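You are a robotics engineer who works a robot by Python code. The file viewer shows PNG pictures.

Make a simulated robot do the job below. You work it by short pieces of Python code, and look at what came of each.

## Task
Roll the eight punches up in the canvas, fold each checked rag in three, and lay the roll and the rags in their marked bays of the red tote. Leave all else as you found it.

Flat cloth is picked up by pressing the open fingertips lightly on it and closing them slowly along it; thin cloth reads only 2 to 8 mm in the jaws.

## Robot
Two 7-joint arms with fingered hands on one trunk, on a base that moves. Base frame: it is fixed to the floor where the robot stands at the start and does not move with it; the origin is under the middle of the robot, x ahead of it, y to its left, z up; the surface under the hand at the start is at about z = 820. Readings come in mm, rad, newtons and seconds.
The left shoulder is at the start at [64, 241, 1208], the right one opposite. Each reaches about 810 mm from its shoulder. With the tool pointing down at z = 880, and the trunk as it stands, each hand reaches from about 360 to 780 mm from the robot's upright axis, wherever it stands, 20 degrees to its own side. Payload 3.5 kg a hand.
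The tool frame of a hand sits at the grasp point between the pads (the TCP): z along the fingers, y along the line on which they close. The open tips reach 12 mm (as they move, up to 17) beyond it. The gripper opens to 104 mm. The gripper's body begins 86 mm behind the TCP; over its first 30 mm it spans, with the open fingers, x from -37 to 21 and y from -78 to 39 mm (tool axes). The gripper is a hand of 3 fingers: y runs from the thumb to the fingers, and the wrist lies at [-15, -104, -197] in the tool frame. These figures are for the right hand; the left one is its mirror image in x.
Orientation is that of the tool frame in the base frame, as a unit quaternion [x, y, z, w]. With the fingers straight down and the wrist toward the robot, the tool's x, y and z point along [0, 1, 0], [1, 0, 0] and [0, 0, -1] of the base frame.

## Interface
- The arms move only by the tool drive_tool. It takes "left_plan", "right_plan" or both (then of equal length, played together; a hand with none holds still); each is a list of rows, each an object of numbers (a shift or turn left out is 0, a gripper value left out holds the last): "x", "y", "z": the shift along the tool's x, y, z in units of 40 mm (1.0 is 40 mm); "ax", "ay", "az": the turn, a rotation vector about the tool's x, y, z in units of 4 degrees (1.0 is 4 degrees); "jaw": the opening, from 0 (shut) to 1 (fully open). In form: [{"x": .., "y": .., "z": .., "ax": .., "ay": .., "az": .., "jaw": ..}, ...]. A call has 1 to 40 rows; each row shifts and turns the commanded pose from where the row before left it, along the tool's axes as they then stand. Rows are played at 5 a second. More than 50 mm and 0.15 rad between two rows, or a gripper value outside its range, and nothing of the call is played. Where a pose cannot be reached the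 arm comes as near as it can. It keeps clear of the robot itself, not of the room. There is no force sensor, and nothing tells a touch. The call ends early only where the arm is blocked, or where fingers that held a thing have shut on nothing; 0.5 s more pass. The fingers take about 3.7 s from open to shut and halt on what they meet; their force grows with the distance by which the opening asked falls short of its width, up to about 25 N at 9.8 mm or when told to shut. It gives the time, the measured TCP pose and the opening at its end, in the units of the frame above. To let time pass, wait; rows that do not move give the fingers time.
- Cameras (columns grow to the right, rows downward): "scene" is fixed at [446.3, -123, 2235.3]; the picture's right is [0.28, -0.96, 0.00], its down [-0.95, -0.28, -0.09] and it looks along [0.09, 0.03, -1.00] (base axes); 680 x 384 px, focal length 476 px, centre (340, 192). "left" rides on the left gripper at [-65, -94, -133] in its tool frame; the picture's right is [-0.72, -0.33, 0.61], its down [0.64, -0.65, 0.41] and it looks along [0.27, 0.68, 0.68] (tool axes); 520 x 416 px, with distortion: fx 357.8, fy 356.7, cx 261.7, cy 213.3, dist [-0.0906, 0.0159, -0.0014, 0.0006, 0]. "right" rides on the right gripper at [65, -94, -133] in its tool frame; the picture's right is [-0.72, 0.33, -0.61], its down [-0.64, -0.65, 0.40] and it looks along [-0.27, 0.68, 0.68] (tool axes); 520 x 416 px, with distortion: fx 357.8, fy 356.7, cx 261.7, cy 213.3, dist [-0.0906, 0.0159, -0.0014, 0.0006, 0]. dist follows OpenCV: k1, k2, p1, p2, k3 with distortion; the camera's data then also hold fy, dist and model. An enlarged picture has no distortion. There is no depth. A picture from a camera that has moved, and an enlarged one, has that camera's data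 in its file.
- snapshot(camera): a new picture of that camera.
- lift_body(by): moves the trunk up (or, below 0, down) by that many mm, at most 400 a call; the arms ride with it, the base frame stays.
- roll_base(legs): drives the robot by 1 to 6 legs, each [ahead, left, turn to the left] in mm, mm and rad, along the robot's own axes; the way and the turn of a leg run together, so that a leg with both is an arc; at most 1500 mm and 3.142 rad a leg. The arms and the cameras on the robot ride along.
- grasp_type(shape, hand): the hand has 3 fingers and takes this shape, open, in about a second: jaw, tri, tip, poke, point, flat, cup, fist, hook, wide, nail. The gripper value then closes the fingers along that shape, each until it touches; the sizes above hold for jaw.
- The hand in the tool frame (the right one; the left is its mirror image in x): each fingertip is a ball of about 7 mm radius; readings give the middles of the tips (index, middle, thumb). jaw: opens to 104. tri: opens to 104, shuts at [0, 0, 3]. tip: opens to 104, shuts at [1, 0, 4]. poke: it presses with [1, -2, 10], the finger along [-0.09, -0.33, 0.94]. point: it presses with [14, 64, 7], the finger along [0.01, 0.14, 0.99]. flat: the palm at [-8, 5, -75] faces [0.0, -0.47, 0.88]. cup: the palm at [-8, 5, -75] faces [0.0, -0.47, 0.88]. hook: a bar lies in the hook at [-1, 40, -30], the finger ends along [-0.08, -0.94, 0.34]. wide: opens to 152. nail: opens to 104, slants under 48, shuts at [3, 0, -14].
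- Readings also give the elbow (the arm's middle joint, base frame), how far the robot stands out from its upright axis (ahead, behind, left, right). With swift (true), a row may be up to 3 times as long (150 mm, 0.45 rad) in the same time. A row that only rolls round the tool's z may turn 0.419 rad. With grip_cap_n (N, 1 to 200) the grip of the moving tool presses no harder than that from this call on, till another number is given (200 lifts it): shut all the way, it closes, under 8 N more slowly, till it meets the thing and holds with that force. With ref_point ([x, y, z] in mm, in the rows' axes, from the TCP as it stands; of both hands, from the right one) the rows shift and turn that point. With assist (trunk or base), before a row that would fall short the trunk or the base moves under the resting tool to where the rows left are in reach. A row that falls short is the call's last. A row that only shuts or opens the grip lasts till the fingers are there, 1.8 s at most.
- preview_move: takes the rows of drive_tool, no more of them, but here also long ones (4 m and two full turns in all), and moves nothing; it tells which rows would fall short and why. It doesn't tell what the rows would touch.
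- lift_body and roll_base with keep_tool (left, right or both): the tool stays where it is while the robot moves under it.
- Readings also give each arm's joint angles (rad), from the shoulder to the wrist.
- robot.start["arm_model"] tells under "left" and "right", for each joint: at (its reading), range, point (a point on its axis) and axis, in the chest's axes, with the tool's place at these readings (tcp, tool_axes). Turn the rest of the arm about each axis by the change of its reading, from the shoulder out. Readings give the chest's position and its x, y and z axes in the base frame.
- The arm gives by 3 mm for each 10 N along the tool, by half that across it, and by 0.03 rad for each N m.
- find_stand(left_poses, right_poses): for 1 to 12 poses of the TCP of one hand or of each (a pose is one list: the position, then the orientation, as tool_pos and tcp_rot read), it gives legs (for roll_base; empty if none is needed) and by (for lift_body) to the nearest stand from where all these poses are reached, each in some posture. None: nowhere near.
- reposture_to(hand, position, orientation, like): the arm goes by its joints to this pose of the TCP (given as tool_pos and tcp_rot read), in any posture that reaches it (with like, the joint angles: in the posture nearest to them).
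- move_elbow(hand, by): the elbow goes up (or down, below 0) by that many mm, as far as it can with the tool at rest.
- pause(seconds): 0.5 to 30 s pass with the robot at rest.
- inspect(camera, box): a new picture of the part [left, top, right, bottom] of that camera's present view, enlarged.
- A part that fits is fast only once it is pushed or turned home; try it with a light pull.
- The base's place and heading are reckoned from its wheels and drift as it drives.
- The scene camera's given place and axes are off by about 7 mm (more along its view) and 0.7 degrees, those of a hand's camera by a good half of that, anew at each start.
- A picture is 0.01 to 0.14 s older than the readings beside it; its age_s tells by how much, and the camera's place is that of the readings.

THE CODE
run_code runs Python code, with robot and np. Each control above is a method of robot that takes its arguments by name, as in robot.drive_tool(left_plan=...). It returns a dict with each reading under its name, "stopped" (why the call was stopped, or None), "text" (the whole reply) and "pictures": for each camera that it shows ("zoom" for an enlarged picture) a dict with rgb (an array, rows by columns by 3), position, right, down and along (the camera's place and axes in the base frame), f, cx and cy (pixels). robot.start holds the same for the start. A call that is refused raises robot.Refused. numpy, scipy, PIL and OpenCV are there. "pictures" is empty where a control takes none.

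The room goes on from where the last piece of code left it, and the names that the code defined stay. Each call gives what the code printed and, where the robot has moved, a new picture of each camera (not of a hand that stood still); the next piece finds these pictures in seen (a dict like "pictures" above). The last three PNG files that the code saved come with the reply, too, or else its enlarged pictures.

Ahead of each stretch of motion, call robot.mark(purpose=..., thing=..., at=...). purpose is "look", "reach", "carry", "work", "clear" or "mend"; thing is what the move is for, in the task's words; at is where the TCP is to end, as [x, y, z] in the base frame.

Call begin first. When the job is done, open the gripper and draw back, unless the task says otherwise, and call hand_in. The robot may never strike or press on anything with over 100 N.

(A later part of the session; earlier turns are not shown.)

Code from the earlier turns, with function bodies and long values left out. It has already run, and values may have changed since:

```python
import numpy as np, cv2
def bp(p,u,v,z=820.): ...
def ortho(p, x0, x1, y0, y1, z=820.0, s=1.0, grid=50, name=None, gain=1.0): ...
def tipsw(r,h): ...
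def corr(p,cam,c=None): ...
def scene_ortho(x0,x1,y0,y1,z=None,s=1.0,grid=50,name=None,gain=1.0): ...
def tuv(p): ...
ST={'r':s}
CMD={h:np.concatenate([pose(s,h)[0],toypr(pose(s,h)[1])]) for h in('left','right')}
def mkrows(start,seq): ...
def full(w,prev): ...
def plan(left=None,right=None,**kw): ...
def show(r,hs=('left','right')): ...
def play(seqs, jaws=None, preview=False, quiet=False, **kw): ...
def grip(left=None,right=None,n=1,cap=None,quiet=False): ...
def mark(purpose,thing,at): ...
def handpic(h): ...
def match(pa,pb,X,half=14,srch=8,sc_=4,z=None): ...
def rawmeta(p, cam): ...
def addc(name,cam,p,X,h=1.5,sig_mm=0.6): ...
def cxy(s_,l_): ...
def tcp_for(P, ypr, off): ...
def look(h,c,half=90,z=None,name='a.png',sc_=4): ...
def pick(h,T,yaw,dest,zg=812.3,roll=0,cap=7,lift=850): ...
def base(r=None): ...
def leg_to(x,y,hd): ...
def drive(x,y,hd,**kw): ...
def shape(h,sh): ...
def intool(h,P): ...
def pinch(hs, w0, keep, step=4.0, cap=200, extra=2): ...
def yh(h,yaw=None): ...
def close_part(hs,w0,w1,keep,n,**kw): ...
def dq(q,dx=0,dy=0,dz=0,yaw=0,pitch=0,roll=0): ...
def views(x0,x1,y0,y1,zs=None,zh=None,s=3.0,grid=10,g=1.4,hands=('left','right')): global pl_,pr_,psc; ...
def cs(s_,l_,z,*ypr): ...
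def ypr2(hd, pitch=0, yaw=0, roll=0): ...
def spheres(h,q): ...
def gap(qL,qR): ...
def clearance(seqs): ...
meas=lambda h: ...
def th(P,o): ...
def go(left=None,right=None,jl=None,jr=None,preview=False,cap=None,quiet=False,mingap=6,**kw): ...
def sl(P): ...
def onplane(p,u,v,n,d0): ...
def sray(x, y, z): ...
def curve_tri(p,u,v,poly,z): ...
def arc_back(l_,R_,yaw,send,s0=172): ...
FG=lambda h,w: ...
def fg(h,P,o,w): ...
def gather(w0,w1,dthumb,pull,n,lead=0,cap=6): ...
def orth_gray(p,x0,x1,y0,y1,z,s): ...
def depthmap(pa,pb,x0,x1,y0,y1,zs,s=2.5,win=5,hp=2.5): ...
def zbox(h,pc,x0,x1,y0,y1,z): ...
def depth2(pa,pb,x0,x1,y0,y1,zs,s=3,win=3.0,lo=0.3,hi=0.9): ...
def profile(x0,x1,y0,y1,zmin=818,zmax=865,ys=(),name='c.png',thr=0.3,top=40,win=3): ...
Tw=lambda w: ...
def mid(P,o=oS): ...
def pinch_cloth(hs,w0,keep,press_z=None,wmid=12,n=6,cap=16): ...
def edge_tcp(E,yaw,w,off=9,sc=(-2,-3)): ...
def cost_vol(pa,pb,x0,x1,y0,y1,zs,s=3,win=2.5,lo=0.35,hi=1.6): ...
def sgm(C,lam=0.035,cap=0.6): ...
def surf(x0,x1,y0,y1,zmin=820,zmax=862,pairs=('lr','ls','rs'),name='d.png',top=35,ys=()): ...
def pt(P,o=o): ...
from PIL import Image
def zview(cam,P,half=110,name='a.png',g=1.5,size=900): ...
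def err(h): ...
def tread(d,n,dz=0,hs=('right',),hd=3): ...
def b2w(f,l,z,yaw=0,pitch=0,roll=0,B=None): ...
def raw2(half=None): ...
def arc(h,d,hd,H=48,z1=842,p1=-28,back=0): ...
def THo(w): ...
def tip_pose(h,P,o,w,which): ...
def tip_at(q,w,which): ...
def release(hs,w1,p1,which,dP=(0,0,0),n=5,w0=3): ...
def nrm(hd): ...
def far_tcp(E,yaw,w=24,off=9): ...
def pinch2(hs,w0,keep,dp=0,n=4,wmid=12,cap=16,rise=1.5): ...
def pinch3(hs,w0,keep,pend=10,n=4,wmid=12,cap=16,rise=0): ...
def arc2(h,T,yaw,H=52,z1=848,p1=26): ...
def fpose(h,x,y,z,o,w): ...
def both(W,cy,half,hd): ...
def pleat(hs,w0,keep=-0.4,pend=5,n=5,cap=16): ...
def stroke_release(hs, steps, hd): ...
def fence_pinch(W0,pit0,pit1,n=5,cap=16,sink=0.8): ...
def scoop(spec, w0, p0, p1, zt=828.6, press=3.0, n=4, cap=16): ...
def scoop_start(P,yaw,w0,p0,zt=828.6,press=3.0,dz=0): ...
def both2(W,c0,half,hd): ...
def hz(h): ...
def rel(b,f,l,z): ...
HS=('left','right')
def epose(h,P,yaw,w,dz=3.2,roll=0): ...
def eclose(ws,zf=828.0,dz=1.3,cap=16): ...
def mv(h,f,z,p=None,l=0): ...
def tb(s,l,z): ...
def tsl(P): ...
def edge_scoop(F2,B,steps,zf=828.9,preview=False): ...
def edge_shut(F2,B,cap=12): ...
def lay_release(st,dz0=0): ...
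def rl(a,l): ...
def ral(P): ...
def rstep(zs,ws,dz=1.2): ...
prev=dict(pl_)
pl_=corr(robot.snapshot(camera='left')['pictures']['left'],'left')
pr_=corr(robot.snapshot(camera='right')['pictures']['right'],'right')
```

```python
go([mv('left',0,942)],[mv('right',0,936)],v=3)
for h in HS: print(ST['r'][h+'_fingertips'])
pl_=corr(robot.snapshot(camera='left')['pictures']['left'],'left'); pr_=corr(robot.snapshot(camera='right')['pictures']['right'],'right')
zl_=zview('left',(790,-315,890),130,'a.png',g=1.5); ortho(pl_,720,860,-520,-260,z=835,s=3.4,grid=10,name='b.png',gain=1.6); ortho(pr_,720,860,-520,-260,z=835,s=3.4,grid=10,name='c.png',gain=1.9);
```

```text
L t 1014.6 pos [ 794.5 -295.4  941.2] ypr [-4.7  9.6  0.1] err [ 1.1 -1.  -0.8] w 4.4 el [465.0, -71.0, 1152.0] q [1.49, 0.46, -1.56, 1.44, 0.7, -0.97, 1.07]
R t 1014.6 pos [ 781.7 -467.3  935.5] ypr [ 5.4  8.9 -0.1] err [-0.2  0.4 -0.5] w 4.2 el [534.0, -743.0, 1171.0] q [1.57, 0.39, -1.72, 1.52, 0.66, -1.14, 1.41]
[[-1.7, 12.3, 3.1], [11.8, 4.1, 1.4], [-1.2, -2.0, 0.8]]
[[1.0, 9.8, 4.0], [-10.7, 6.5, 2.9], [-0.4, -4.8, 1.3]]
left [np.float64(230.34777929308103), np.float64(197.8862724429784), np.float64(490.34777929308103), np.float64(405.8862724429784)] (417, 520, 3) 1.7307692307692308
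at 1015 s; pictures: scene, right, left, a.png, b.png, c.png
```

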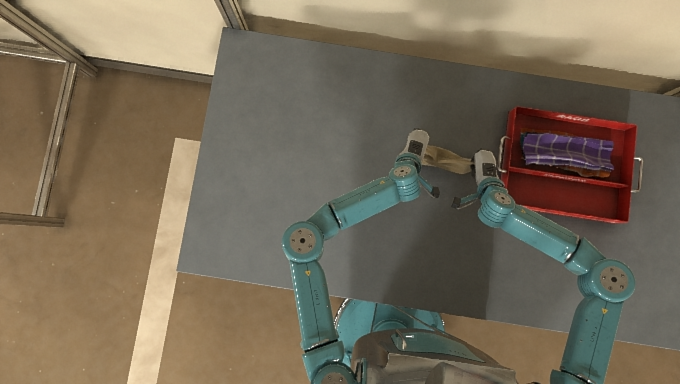

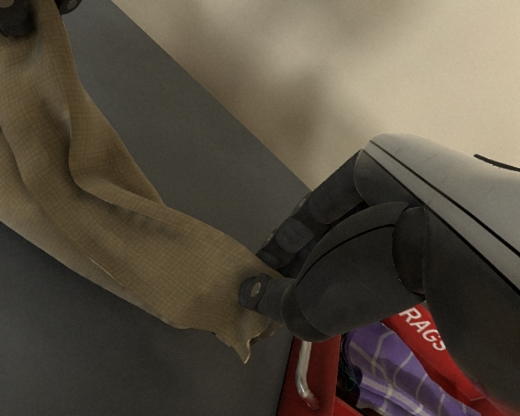

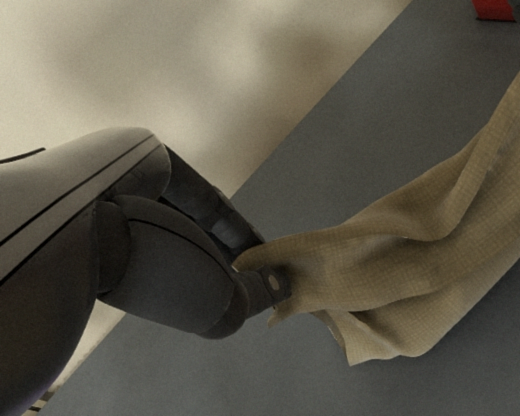

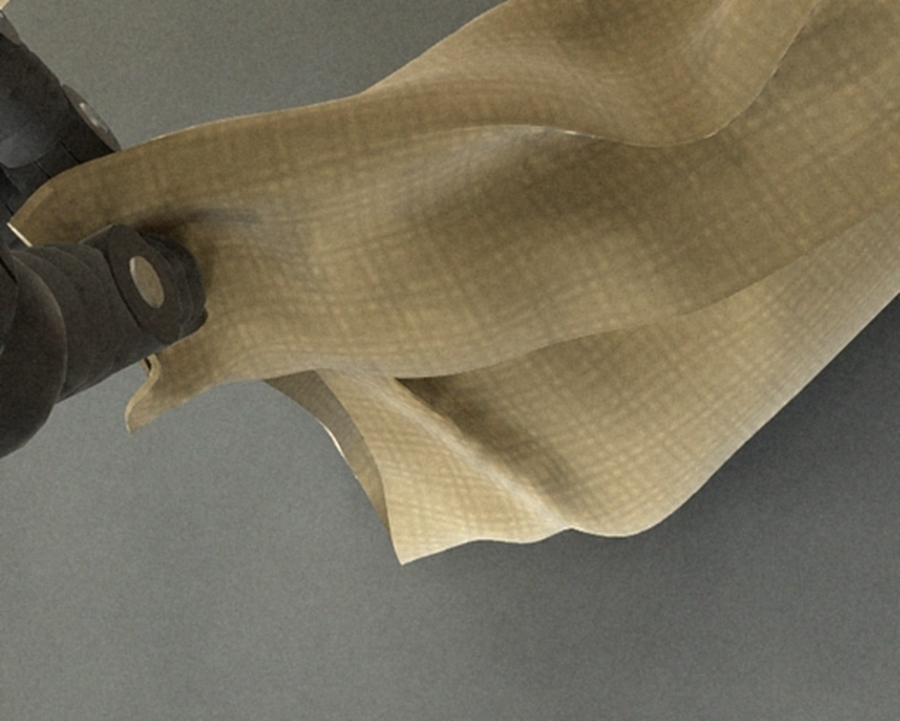

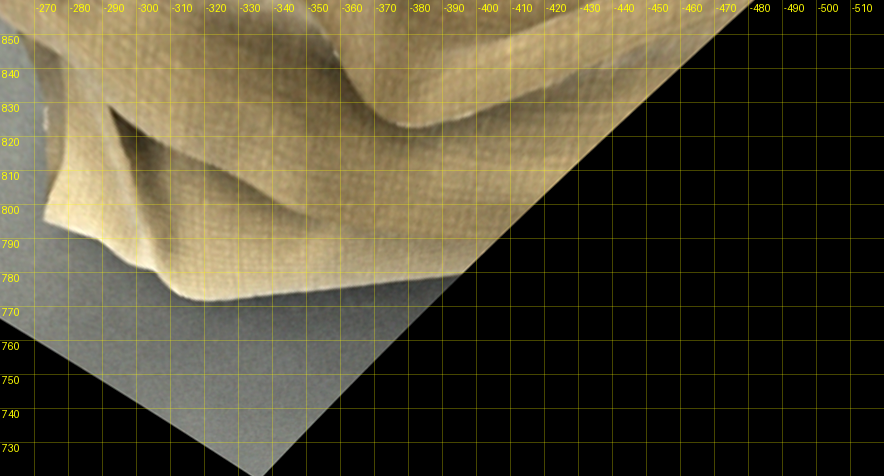

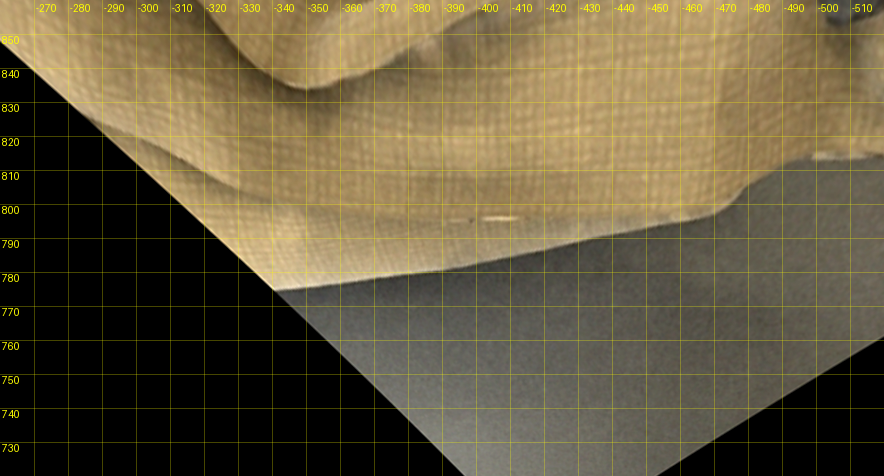

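```python
ortho(corr(robot.start['pictures']['scene'],'scene'),260,760,-620,-200,z=821,s=1.8,grid=20,name='a.png',gain=1.2)
zview('right',(785,-470,895),120,'b.png',g=1.9); zview('right',(790,-370,880),150,'c.png',g=1.9);
```

```text
right [np.float64(98.25651179579108), np.float64(214.88058351516088), np.float64(338.2565117957911), np.float64(406.8805835151609)] (417, 520, 3) 1.7307692307692308
right [0, np.float64(80.84933186231166), np.float64(228.3016810168637), np.float64(320.84933186231166)] (417, 520, 3) 1.7307692307692308
at 1018 s; pictures: a.png, b.png, c.png
```

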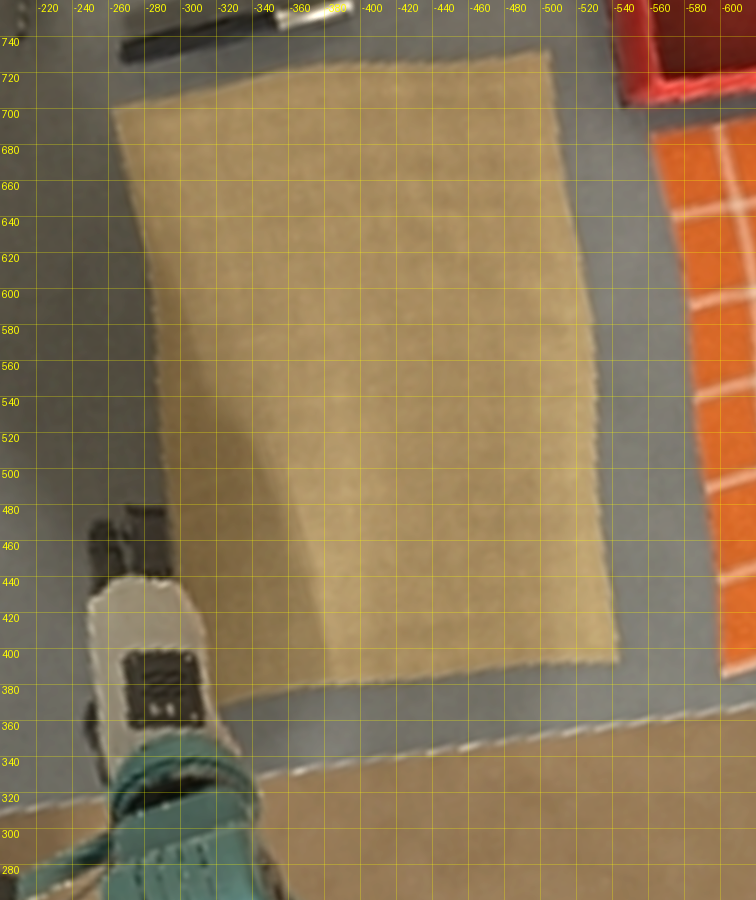

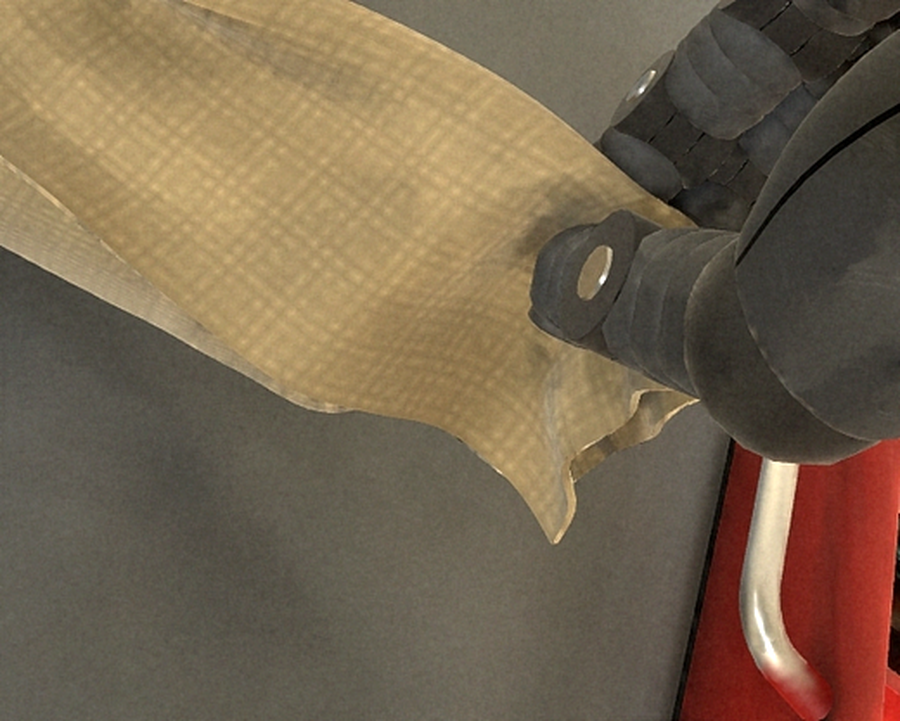

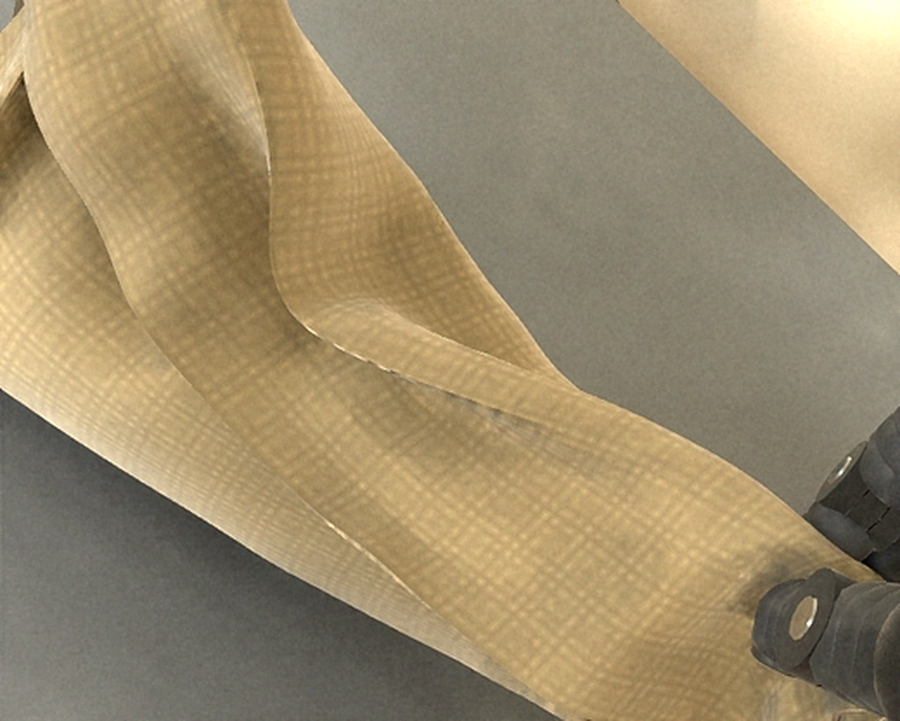

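```python
mark('work','canvas roll: draw it tight round the punches',(728,-295,858))
hd=1.0
L0=np.array([679.,-294.7]); R0_=np.array([681.5,-468.0])
YW={'left':CMD['left'][3]+4,'right':CMD['right'][3]+4}
def two(dx,zl,zr,p): return ([*(L0+nrm(hd)*dx),zl,YW['left'],p,0],[*(R0_+nrm(hd)*dx),zr,YW['right'],p,0])
W=[two(*a) for a in[(60,946,940,9),(0,944,938,9),(0,931,925,9)]]
go([w[0] for w in W],[w[1] for w in W],v=9,blend=12,acc=3)
for h in HS: print(ST['r'][h+'_fingertips'])
W=[two(*a) for a in[(14,921,915,7),(27,905,900,4),(37,887,883,1)]]
go([w[0] for w in W],[w[1] for w in W],v=7,blend=8)
zview('left',(690,-330,855),160,'a.png',g=1.5); zview('right',(690,-430,855),160,'b.png',g=1.8);
scene_ortho(600,780,-480,-180,z=850,s=3,grid=10,name='c.png',gain=1.3);
```

```text
L t 1022.6 pos [ 679.1 -296.1  931.4] ypr [-0.7  8.8  0.2] err [ 0.1 -1.4  0.4] w 0.0 el [435.0, -25.0, 1141.0] q [1.44, 0.64, -1.6, 1.97, 0.52, -1.29, 1.4]
R t 1022.6 pos [ 681.7 -467.7  924.3] ypr [ 9.2  9.  -0.2] err [ 0.2  0.3 -0.7] w 4.2 el [525.0, -776.0, 1162.0] q [1.54, 0.5, -1.76, 1.95, 0.53, -1.33, 1.6]
[[-15.4, 7.1, 3.3], [11.1, -1.0, -0.5], [-2.2, 5.6, -2.4]]
[[1.0, 9.8, 4.0], [-10.7, 6.5, 2.9], [-0.4, -4.8, 1.3]]
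L t 1025.1 pos [ 716.2 -295.3  888.2] ypr [-0.6  1.  -0.2] err [ 0.2 -1.2  1.2] w 0.0 el [450.0, -52.0, 1129.0] q [1.4, 0.53, -1.59, 1.66, 0.68, -1.14, 1.23]
R t 1025.1 pos [ 717.9 -466.4  882.7] ypr [9.3 1.  0.1] err [-0.6  1.  -0.3] w 4.2 el [528.0, -756.0, 1148.0] q [1.5, 0.43, -1.74, 1.65, 0.69, -1.15, 1.41]
left [np.float64(226.06603647638735), np.float64(173.43366713053922), 520, 416] (417, 520, 3) 1.7307692307692308
right [0, np.float64(159.27266234389566), np.float64(307.4678100482824), np.float64(415.27266234389566)] (417, 520, 3) 1.7307692307692308
at 1026 s; pictures: scene, right, left, a.png, b.png, c.png
```

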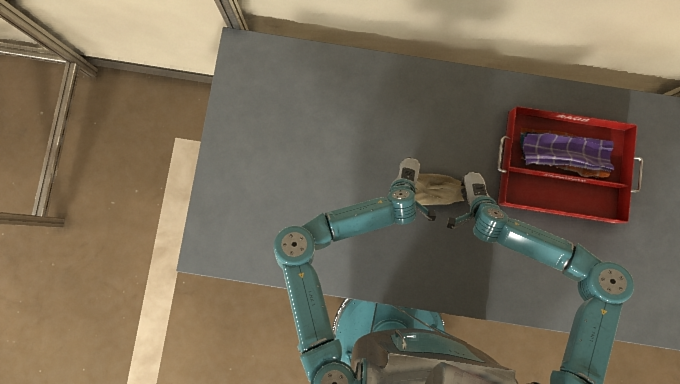

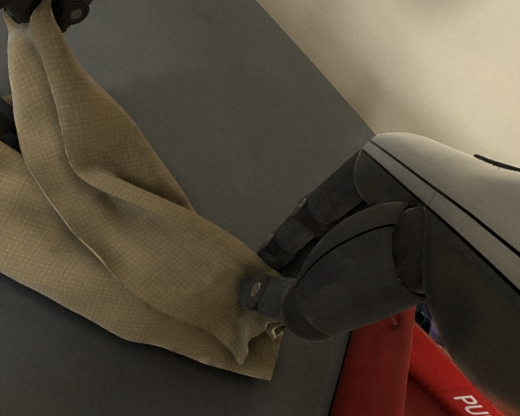

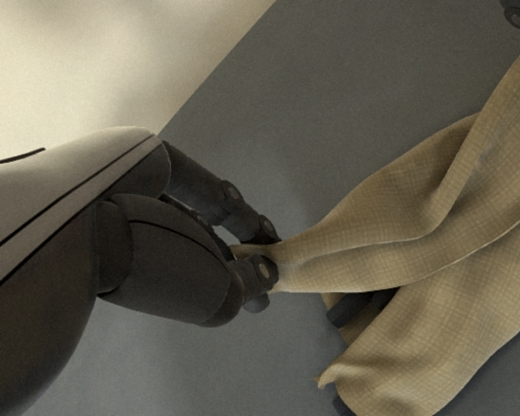

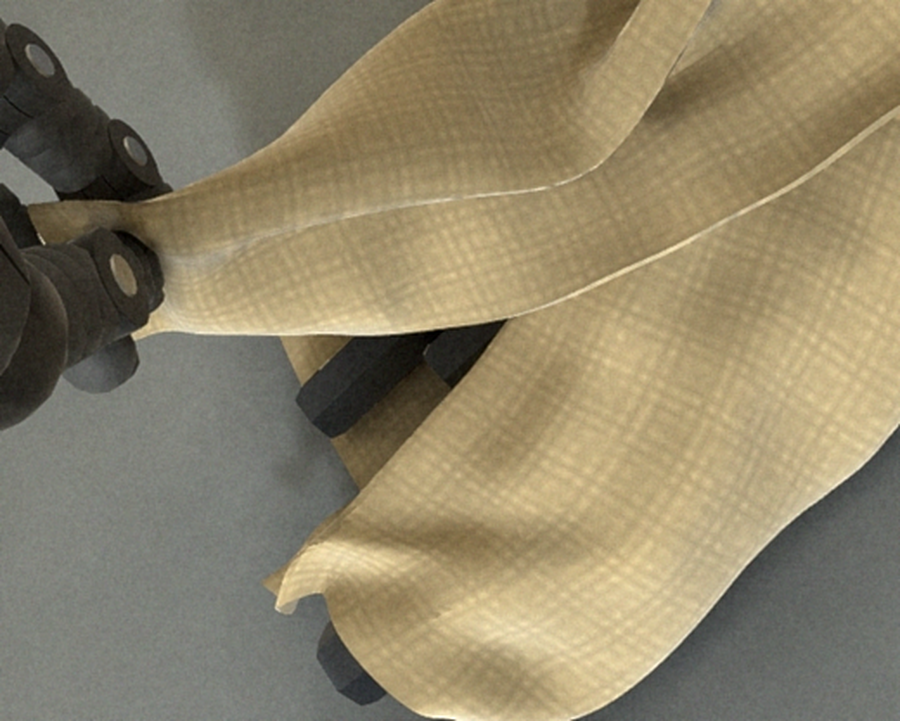

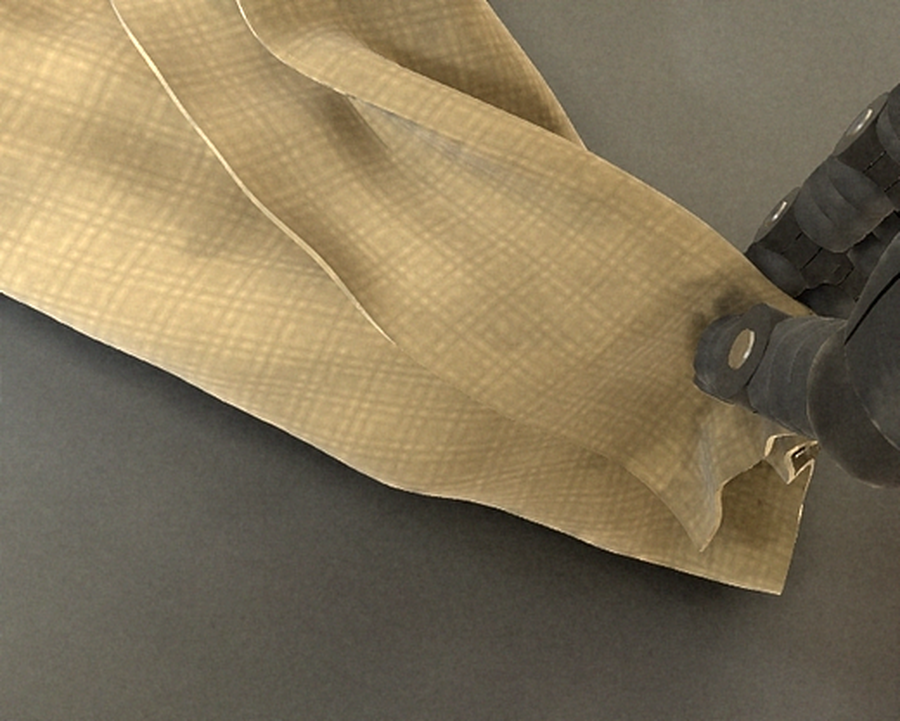

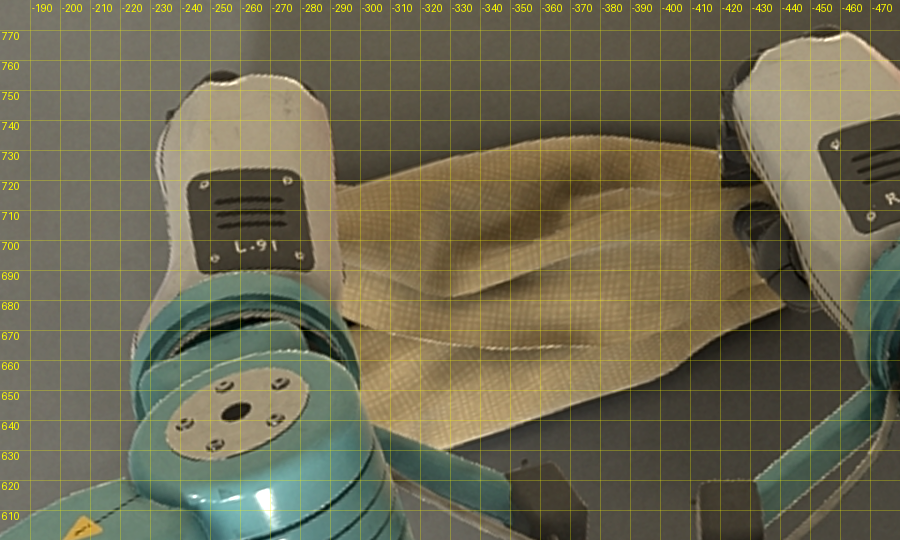

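```python
views(580,800,-530,-230,zs=832,zh=832,s=3,grid=10,g=1.5)
```

```text
[ 619.8 -357.9 1019.3] [ 608.5 -416.6 1018.4]
at 1030 s; pictures: c.png, a.png, b.png
```

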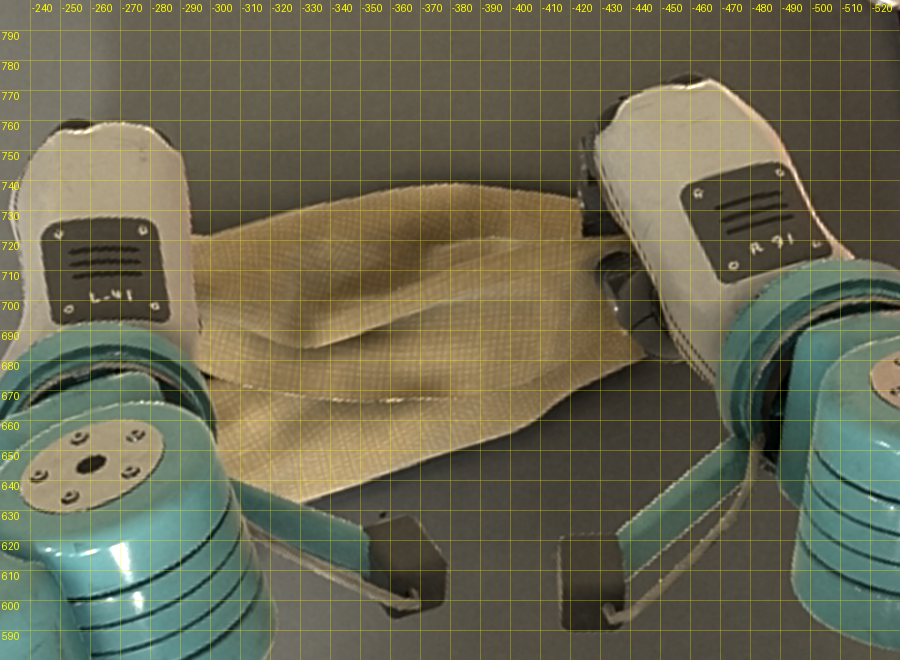

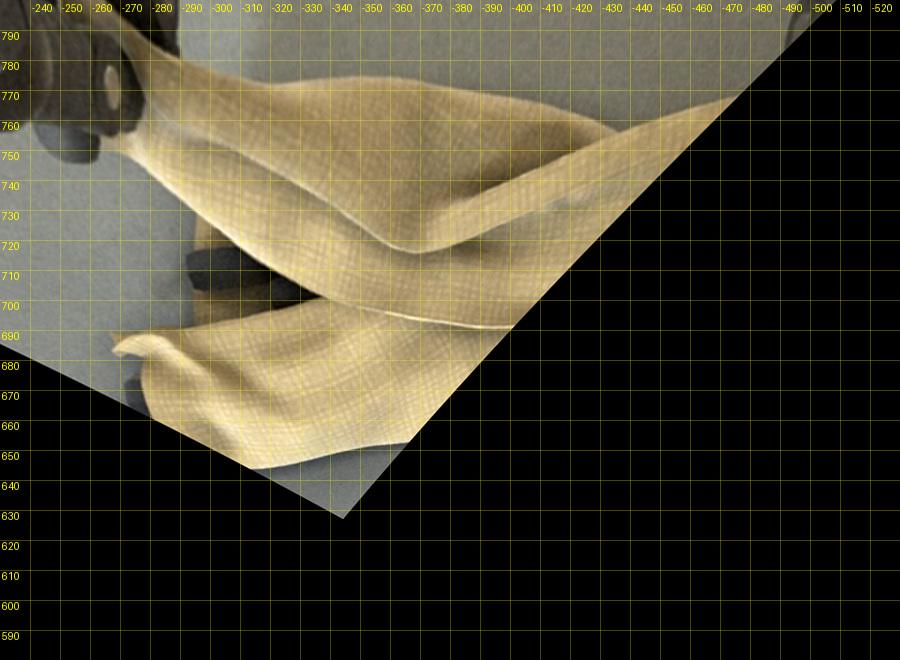

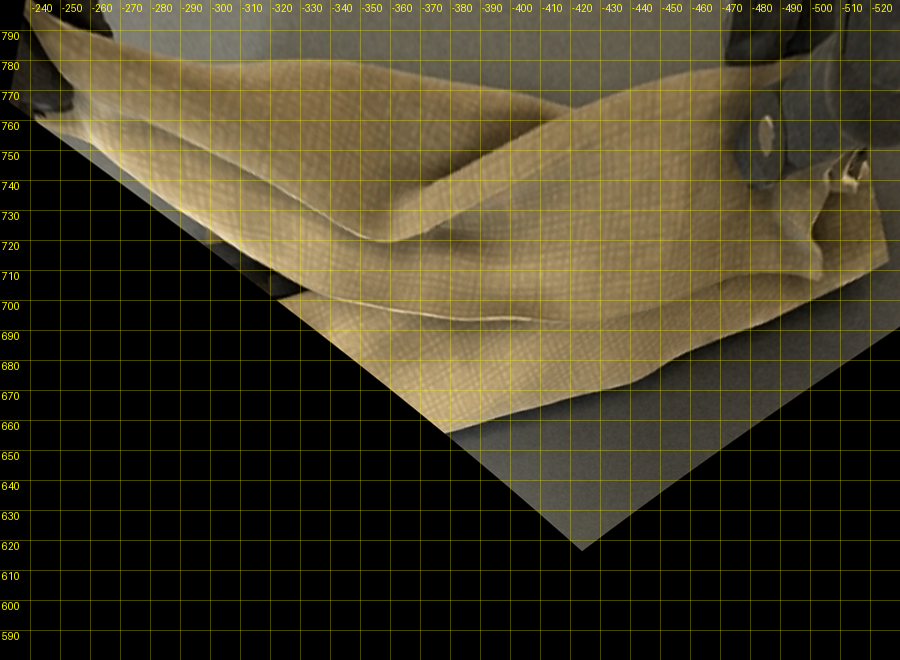

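```python
print(CMD, hd, base())
r=ST['r']
print(r['text'])
```

```text
{'left': array([ 716. , -294.1,  887. ,   -0.6,    1. ,    0. ]), 'right': array([ 718.5, -467.4,  883. ,    9.4,    1. ,    0. ])} 1.0 [ 158.  -447.8    4.9]
time_s: 1025.1
left_tool_pos: [716.2, -295.3, 888.2]
left_tcp_rot: [0.711, 0.703, 0.005, 0.007]
left_gripper_width: 0.0
left_shape: jaw
left_fingertips: [[-7.9, 14.5, 5.6], [11.0, -2.3, 0.3], [0.3, 7.5, -2.1]]
left_joint angles: [1.403, 0.527, -1.587, 1.655, 0.679, -1.141, 1.232]
left_elbow: [450.0, -52.0, 1129.0]
right_tool_pos: [717.9, -466.4, 882.7]
right_tcp_rot: [0.647, 0.762, 0.007, 0.005]
right_gripper_width: 4.2
right_shape: jaw
right_fingertips: [[1.0, 9.8, 4.0], [-10.7, 6.5, 2.9], [-0.4, -4.8, 1.3]]
right_joint angles: [1.499, 0.429, -1.744, 1.653, 0.693, -1.15, 1.414]
right_elbow: [528.0, -756.0, 1148.0]
left joints allow a turn about the tool's z of: [1.92, -1.92]
right joints allow a turn about the tool's z of: [1.745, -0.698]
trunk travel left (down, up): [-305.0, 449.0]
robot x, y, heading: [158.0, -447.8, 0.085]
stands out: [620.0, 240.0, 430.0, 400.0]
chest position: [199.8, -443.3, 1211.3]
chest axes: [[0.9886, 0.0866, -0.1231], [-0.0873, 0.9962, 0.0], [0.1226, 0.0108, 0.9924]]
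at 1030 s; pictures: none, as the robot has not moved
```

```python
views(600,820,-560,-230,zs=830,zh=830,s=3.0)
```

```text
[ 619.9 -357.9 1019.3] [ 608.5 -416.6 1018.4]
at 1033 s; pictures: c.png, a.png, b.png
```

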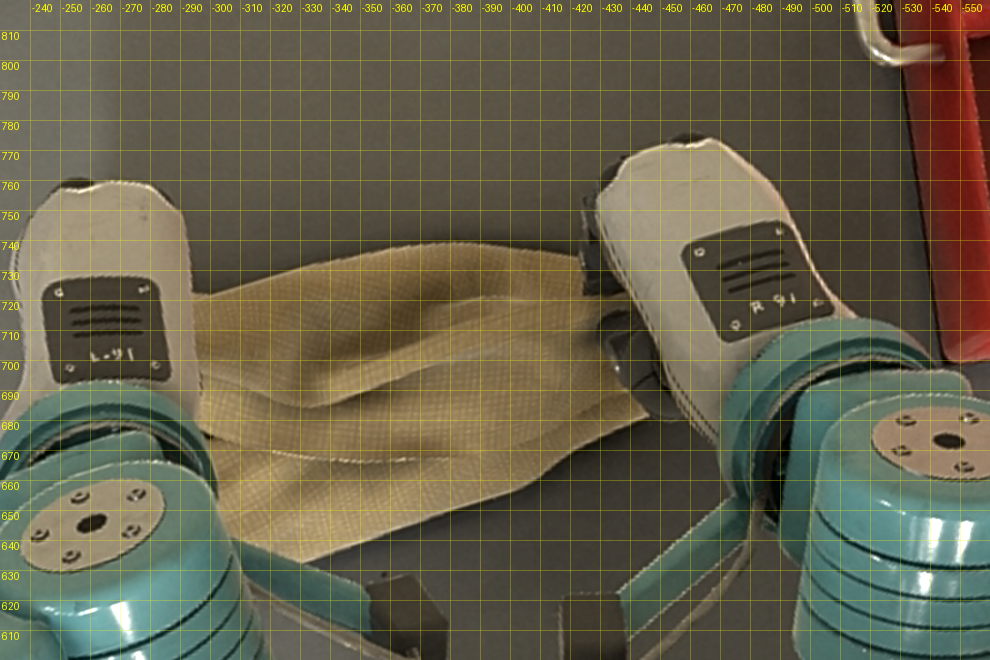

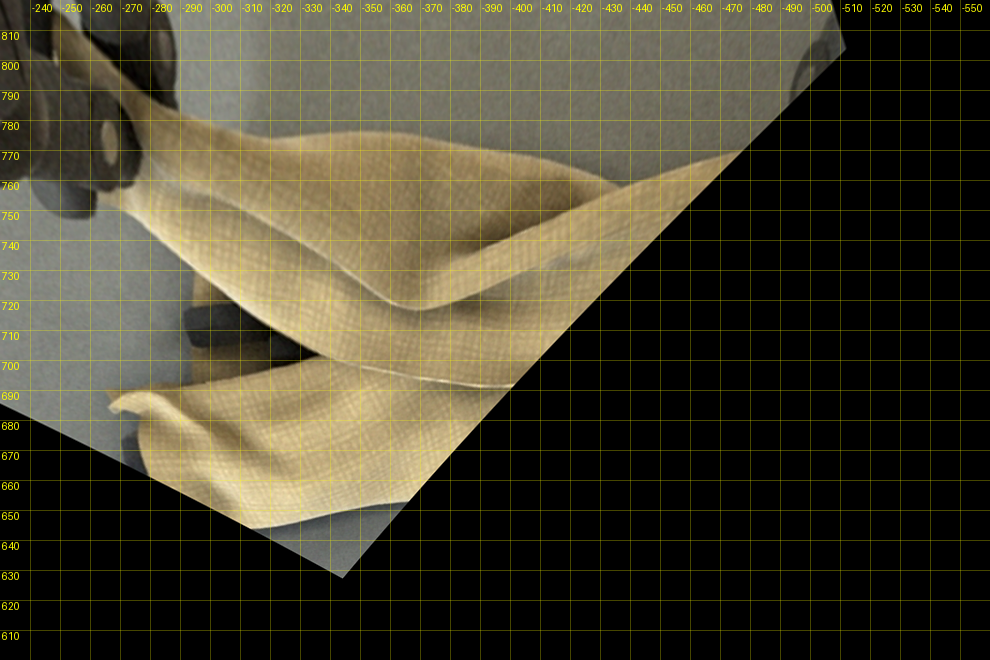

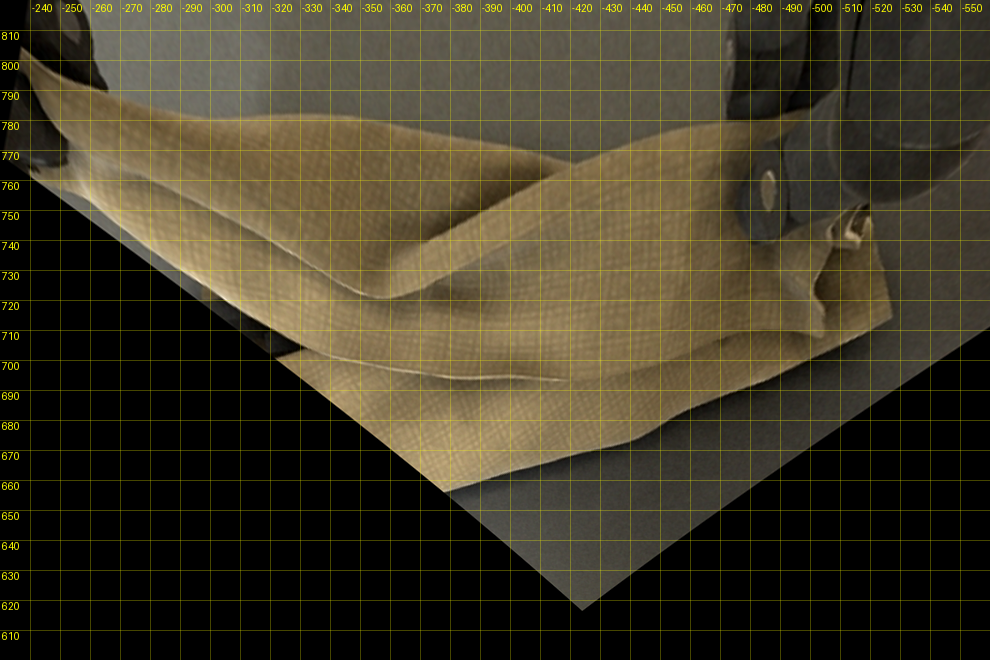

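```python
raw2()
```

```text
left [np.float64(181.74785779193826), np.float64(211.71906790879655), np.float64(361.74785779193826), np.float64(355.71906790879655)] (417, 520, 3) 1.3461538461538463
right [np.float64(167.19178187691273), np.float64(212.32442316981735), np.float64(347.1917818769127), np.float64(356.32442316981735)] (417, 520, 3) 1.3461538461538463
at 1037 s; pictures: a.png, b.png
```

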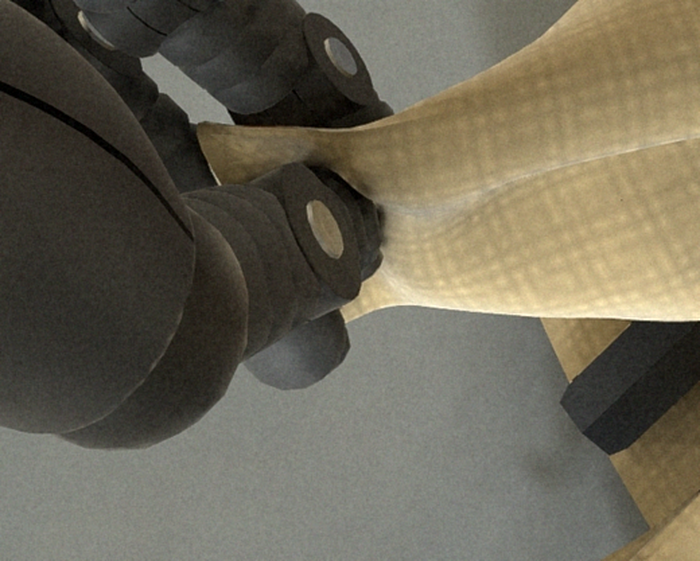

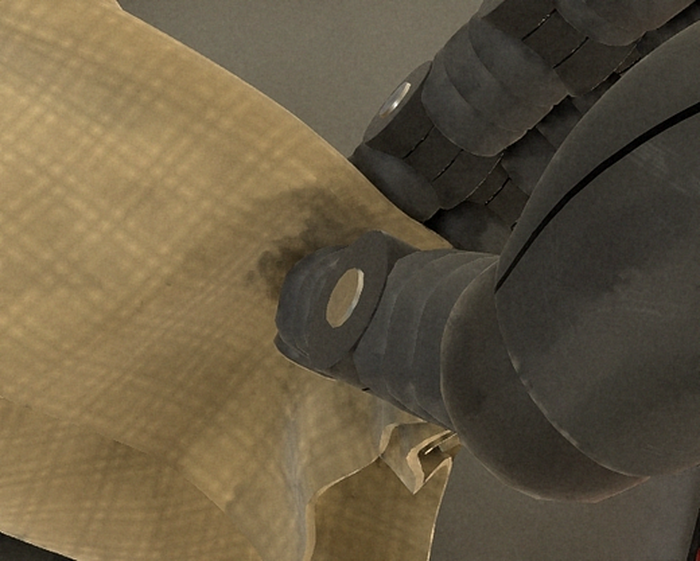

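```python
for h,nm in(('left','a.png'),('right','b.png')):
    p=robot.snapshot(camera=h)['pictures'][h]
    Image.fromarray(np.clip(p['rgb']*1.5,0,255).astype('uint8')).resize((1040,832),Image.LANCZOS).save(nm)
p=robot.snapshot(camera='scene')['pictures']['scene']
Image.fromarray(np.clip(p['rgb']*1.2,0,255).astype('uint8')).resize((1360,768),Image.LANCZOS).save('c.png')
```

```text
at 1041 s; pictures: a.png, b.png, c.png
```

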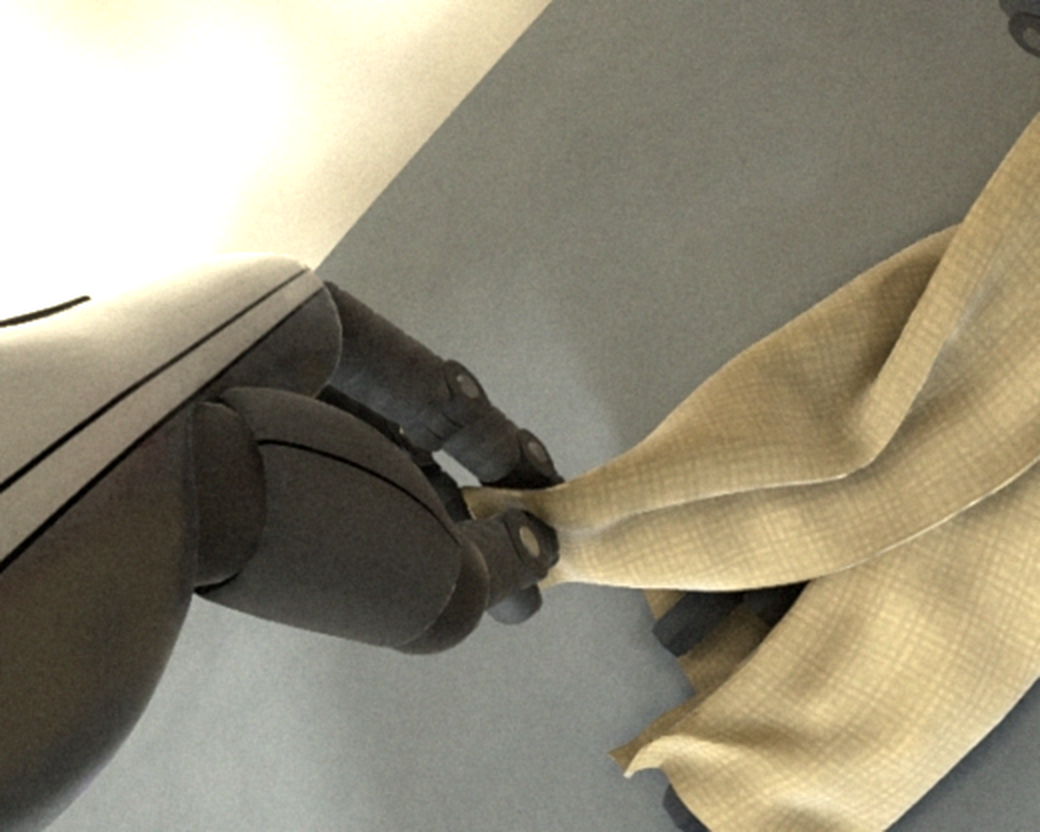

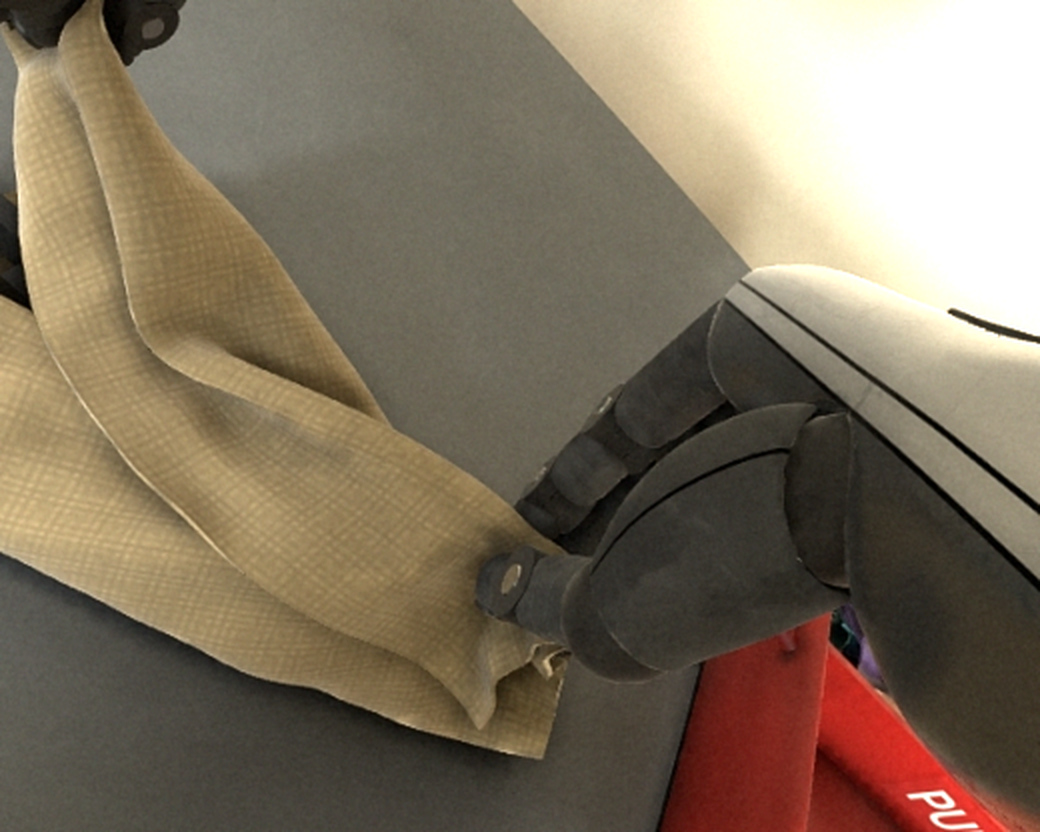

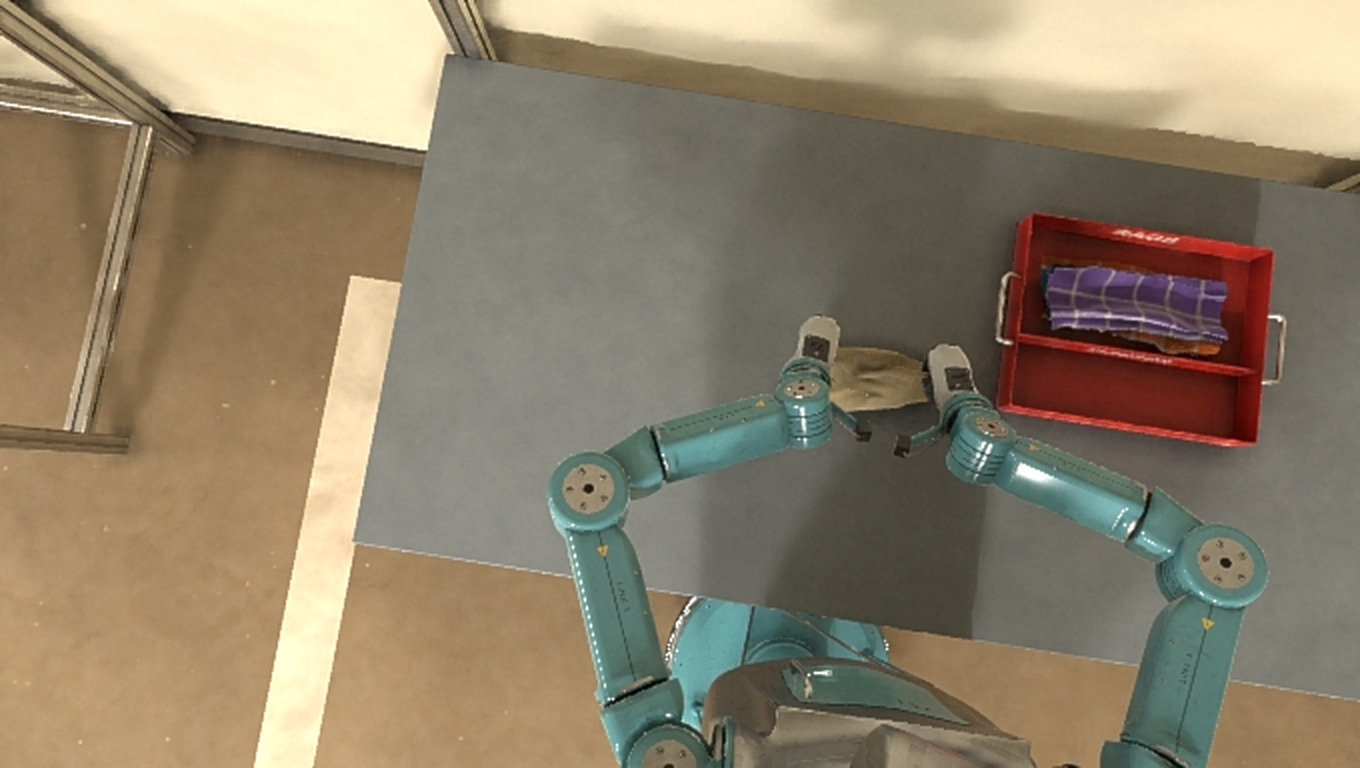

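```python
print(tuv(base()))
try:
    go(left=[(760,-290,925,2,-5,0),(830,-275,905,5,-15,0),(875,-265,850,8,-25,0)],preview=True)
except Exception as e: print(e)
print(np.round(tipsw(ST['r'],'left'),0),np.round(tipsw(ST['r'],'right'),0))
```

```text
[-183.8 -223.9]
9 rows; left hand would fall short: row 5, 6, 7, 8, 9 (row 5: the arm is stretched; short by 8.0 mm and 0.017 rad; the last pose is in reach with the trunk moved by -250.0 mm; with assist the robot looks for a place from which the rows are in reach)
left fingertips at the last pose, as now bent (base frame): [[887.0, -272.0, 840.0], [873.0, -255.0, 851.0], [882.0, -265.0, 850.0]]
[[ 731. -303.  883.]
 [ 714. -284.  888.]
 [ 724. -295.  890.]] [[ 727. -464.  879.]
 [ 726. -476.  880.]
 [ 713. -468.  881.]]
at 1044 s; pictures: scene
```

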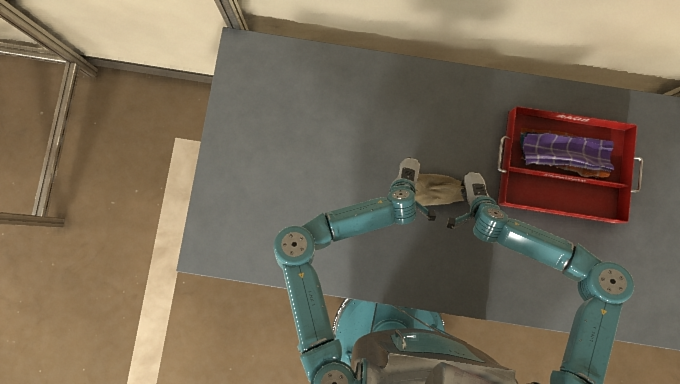

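```python
mark('mend','canvas',(722,-475,935))
go(right=[(720,-467,876)],jr=36,v=3,v0=2,v1=2,quiet=True)
grip(right=36,n=2,quiet=True)
go(right=[(722,-470,905),(724,-482,935)],v=18)
views(600,820,-560,-230,zs=830,zh=830,s=3.0)
```

```text
R t 1047.2 pos [ 724.1 -482.4  935.4] ypr [9.3 1.  0.1] err [ 0.1 -0.4  0.4] w 36.0 el [527.0, -775.0, 1178.0] q [1.6, 0.49, -1.7, 1.72, 0.8, -1.2, 1.35]
[ 619.8 -358.  1019.3] [ 614.4 -431.8 1070.7]
at 1048 s; pictures: scene, right, c.png, a.png, b.png
```

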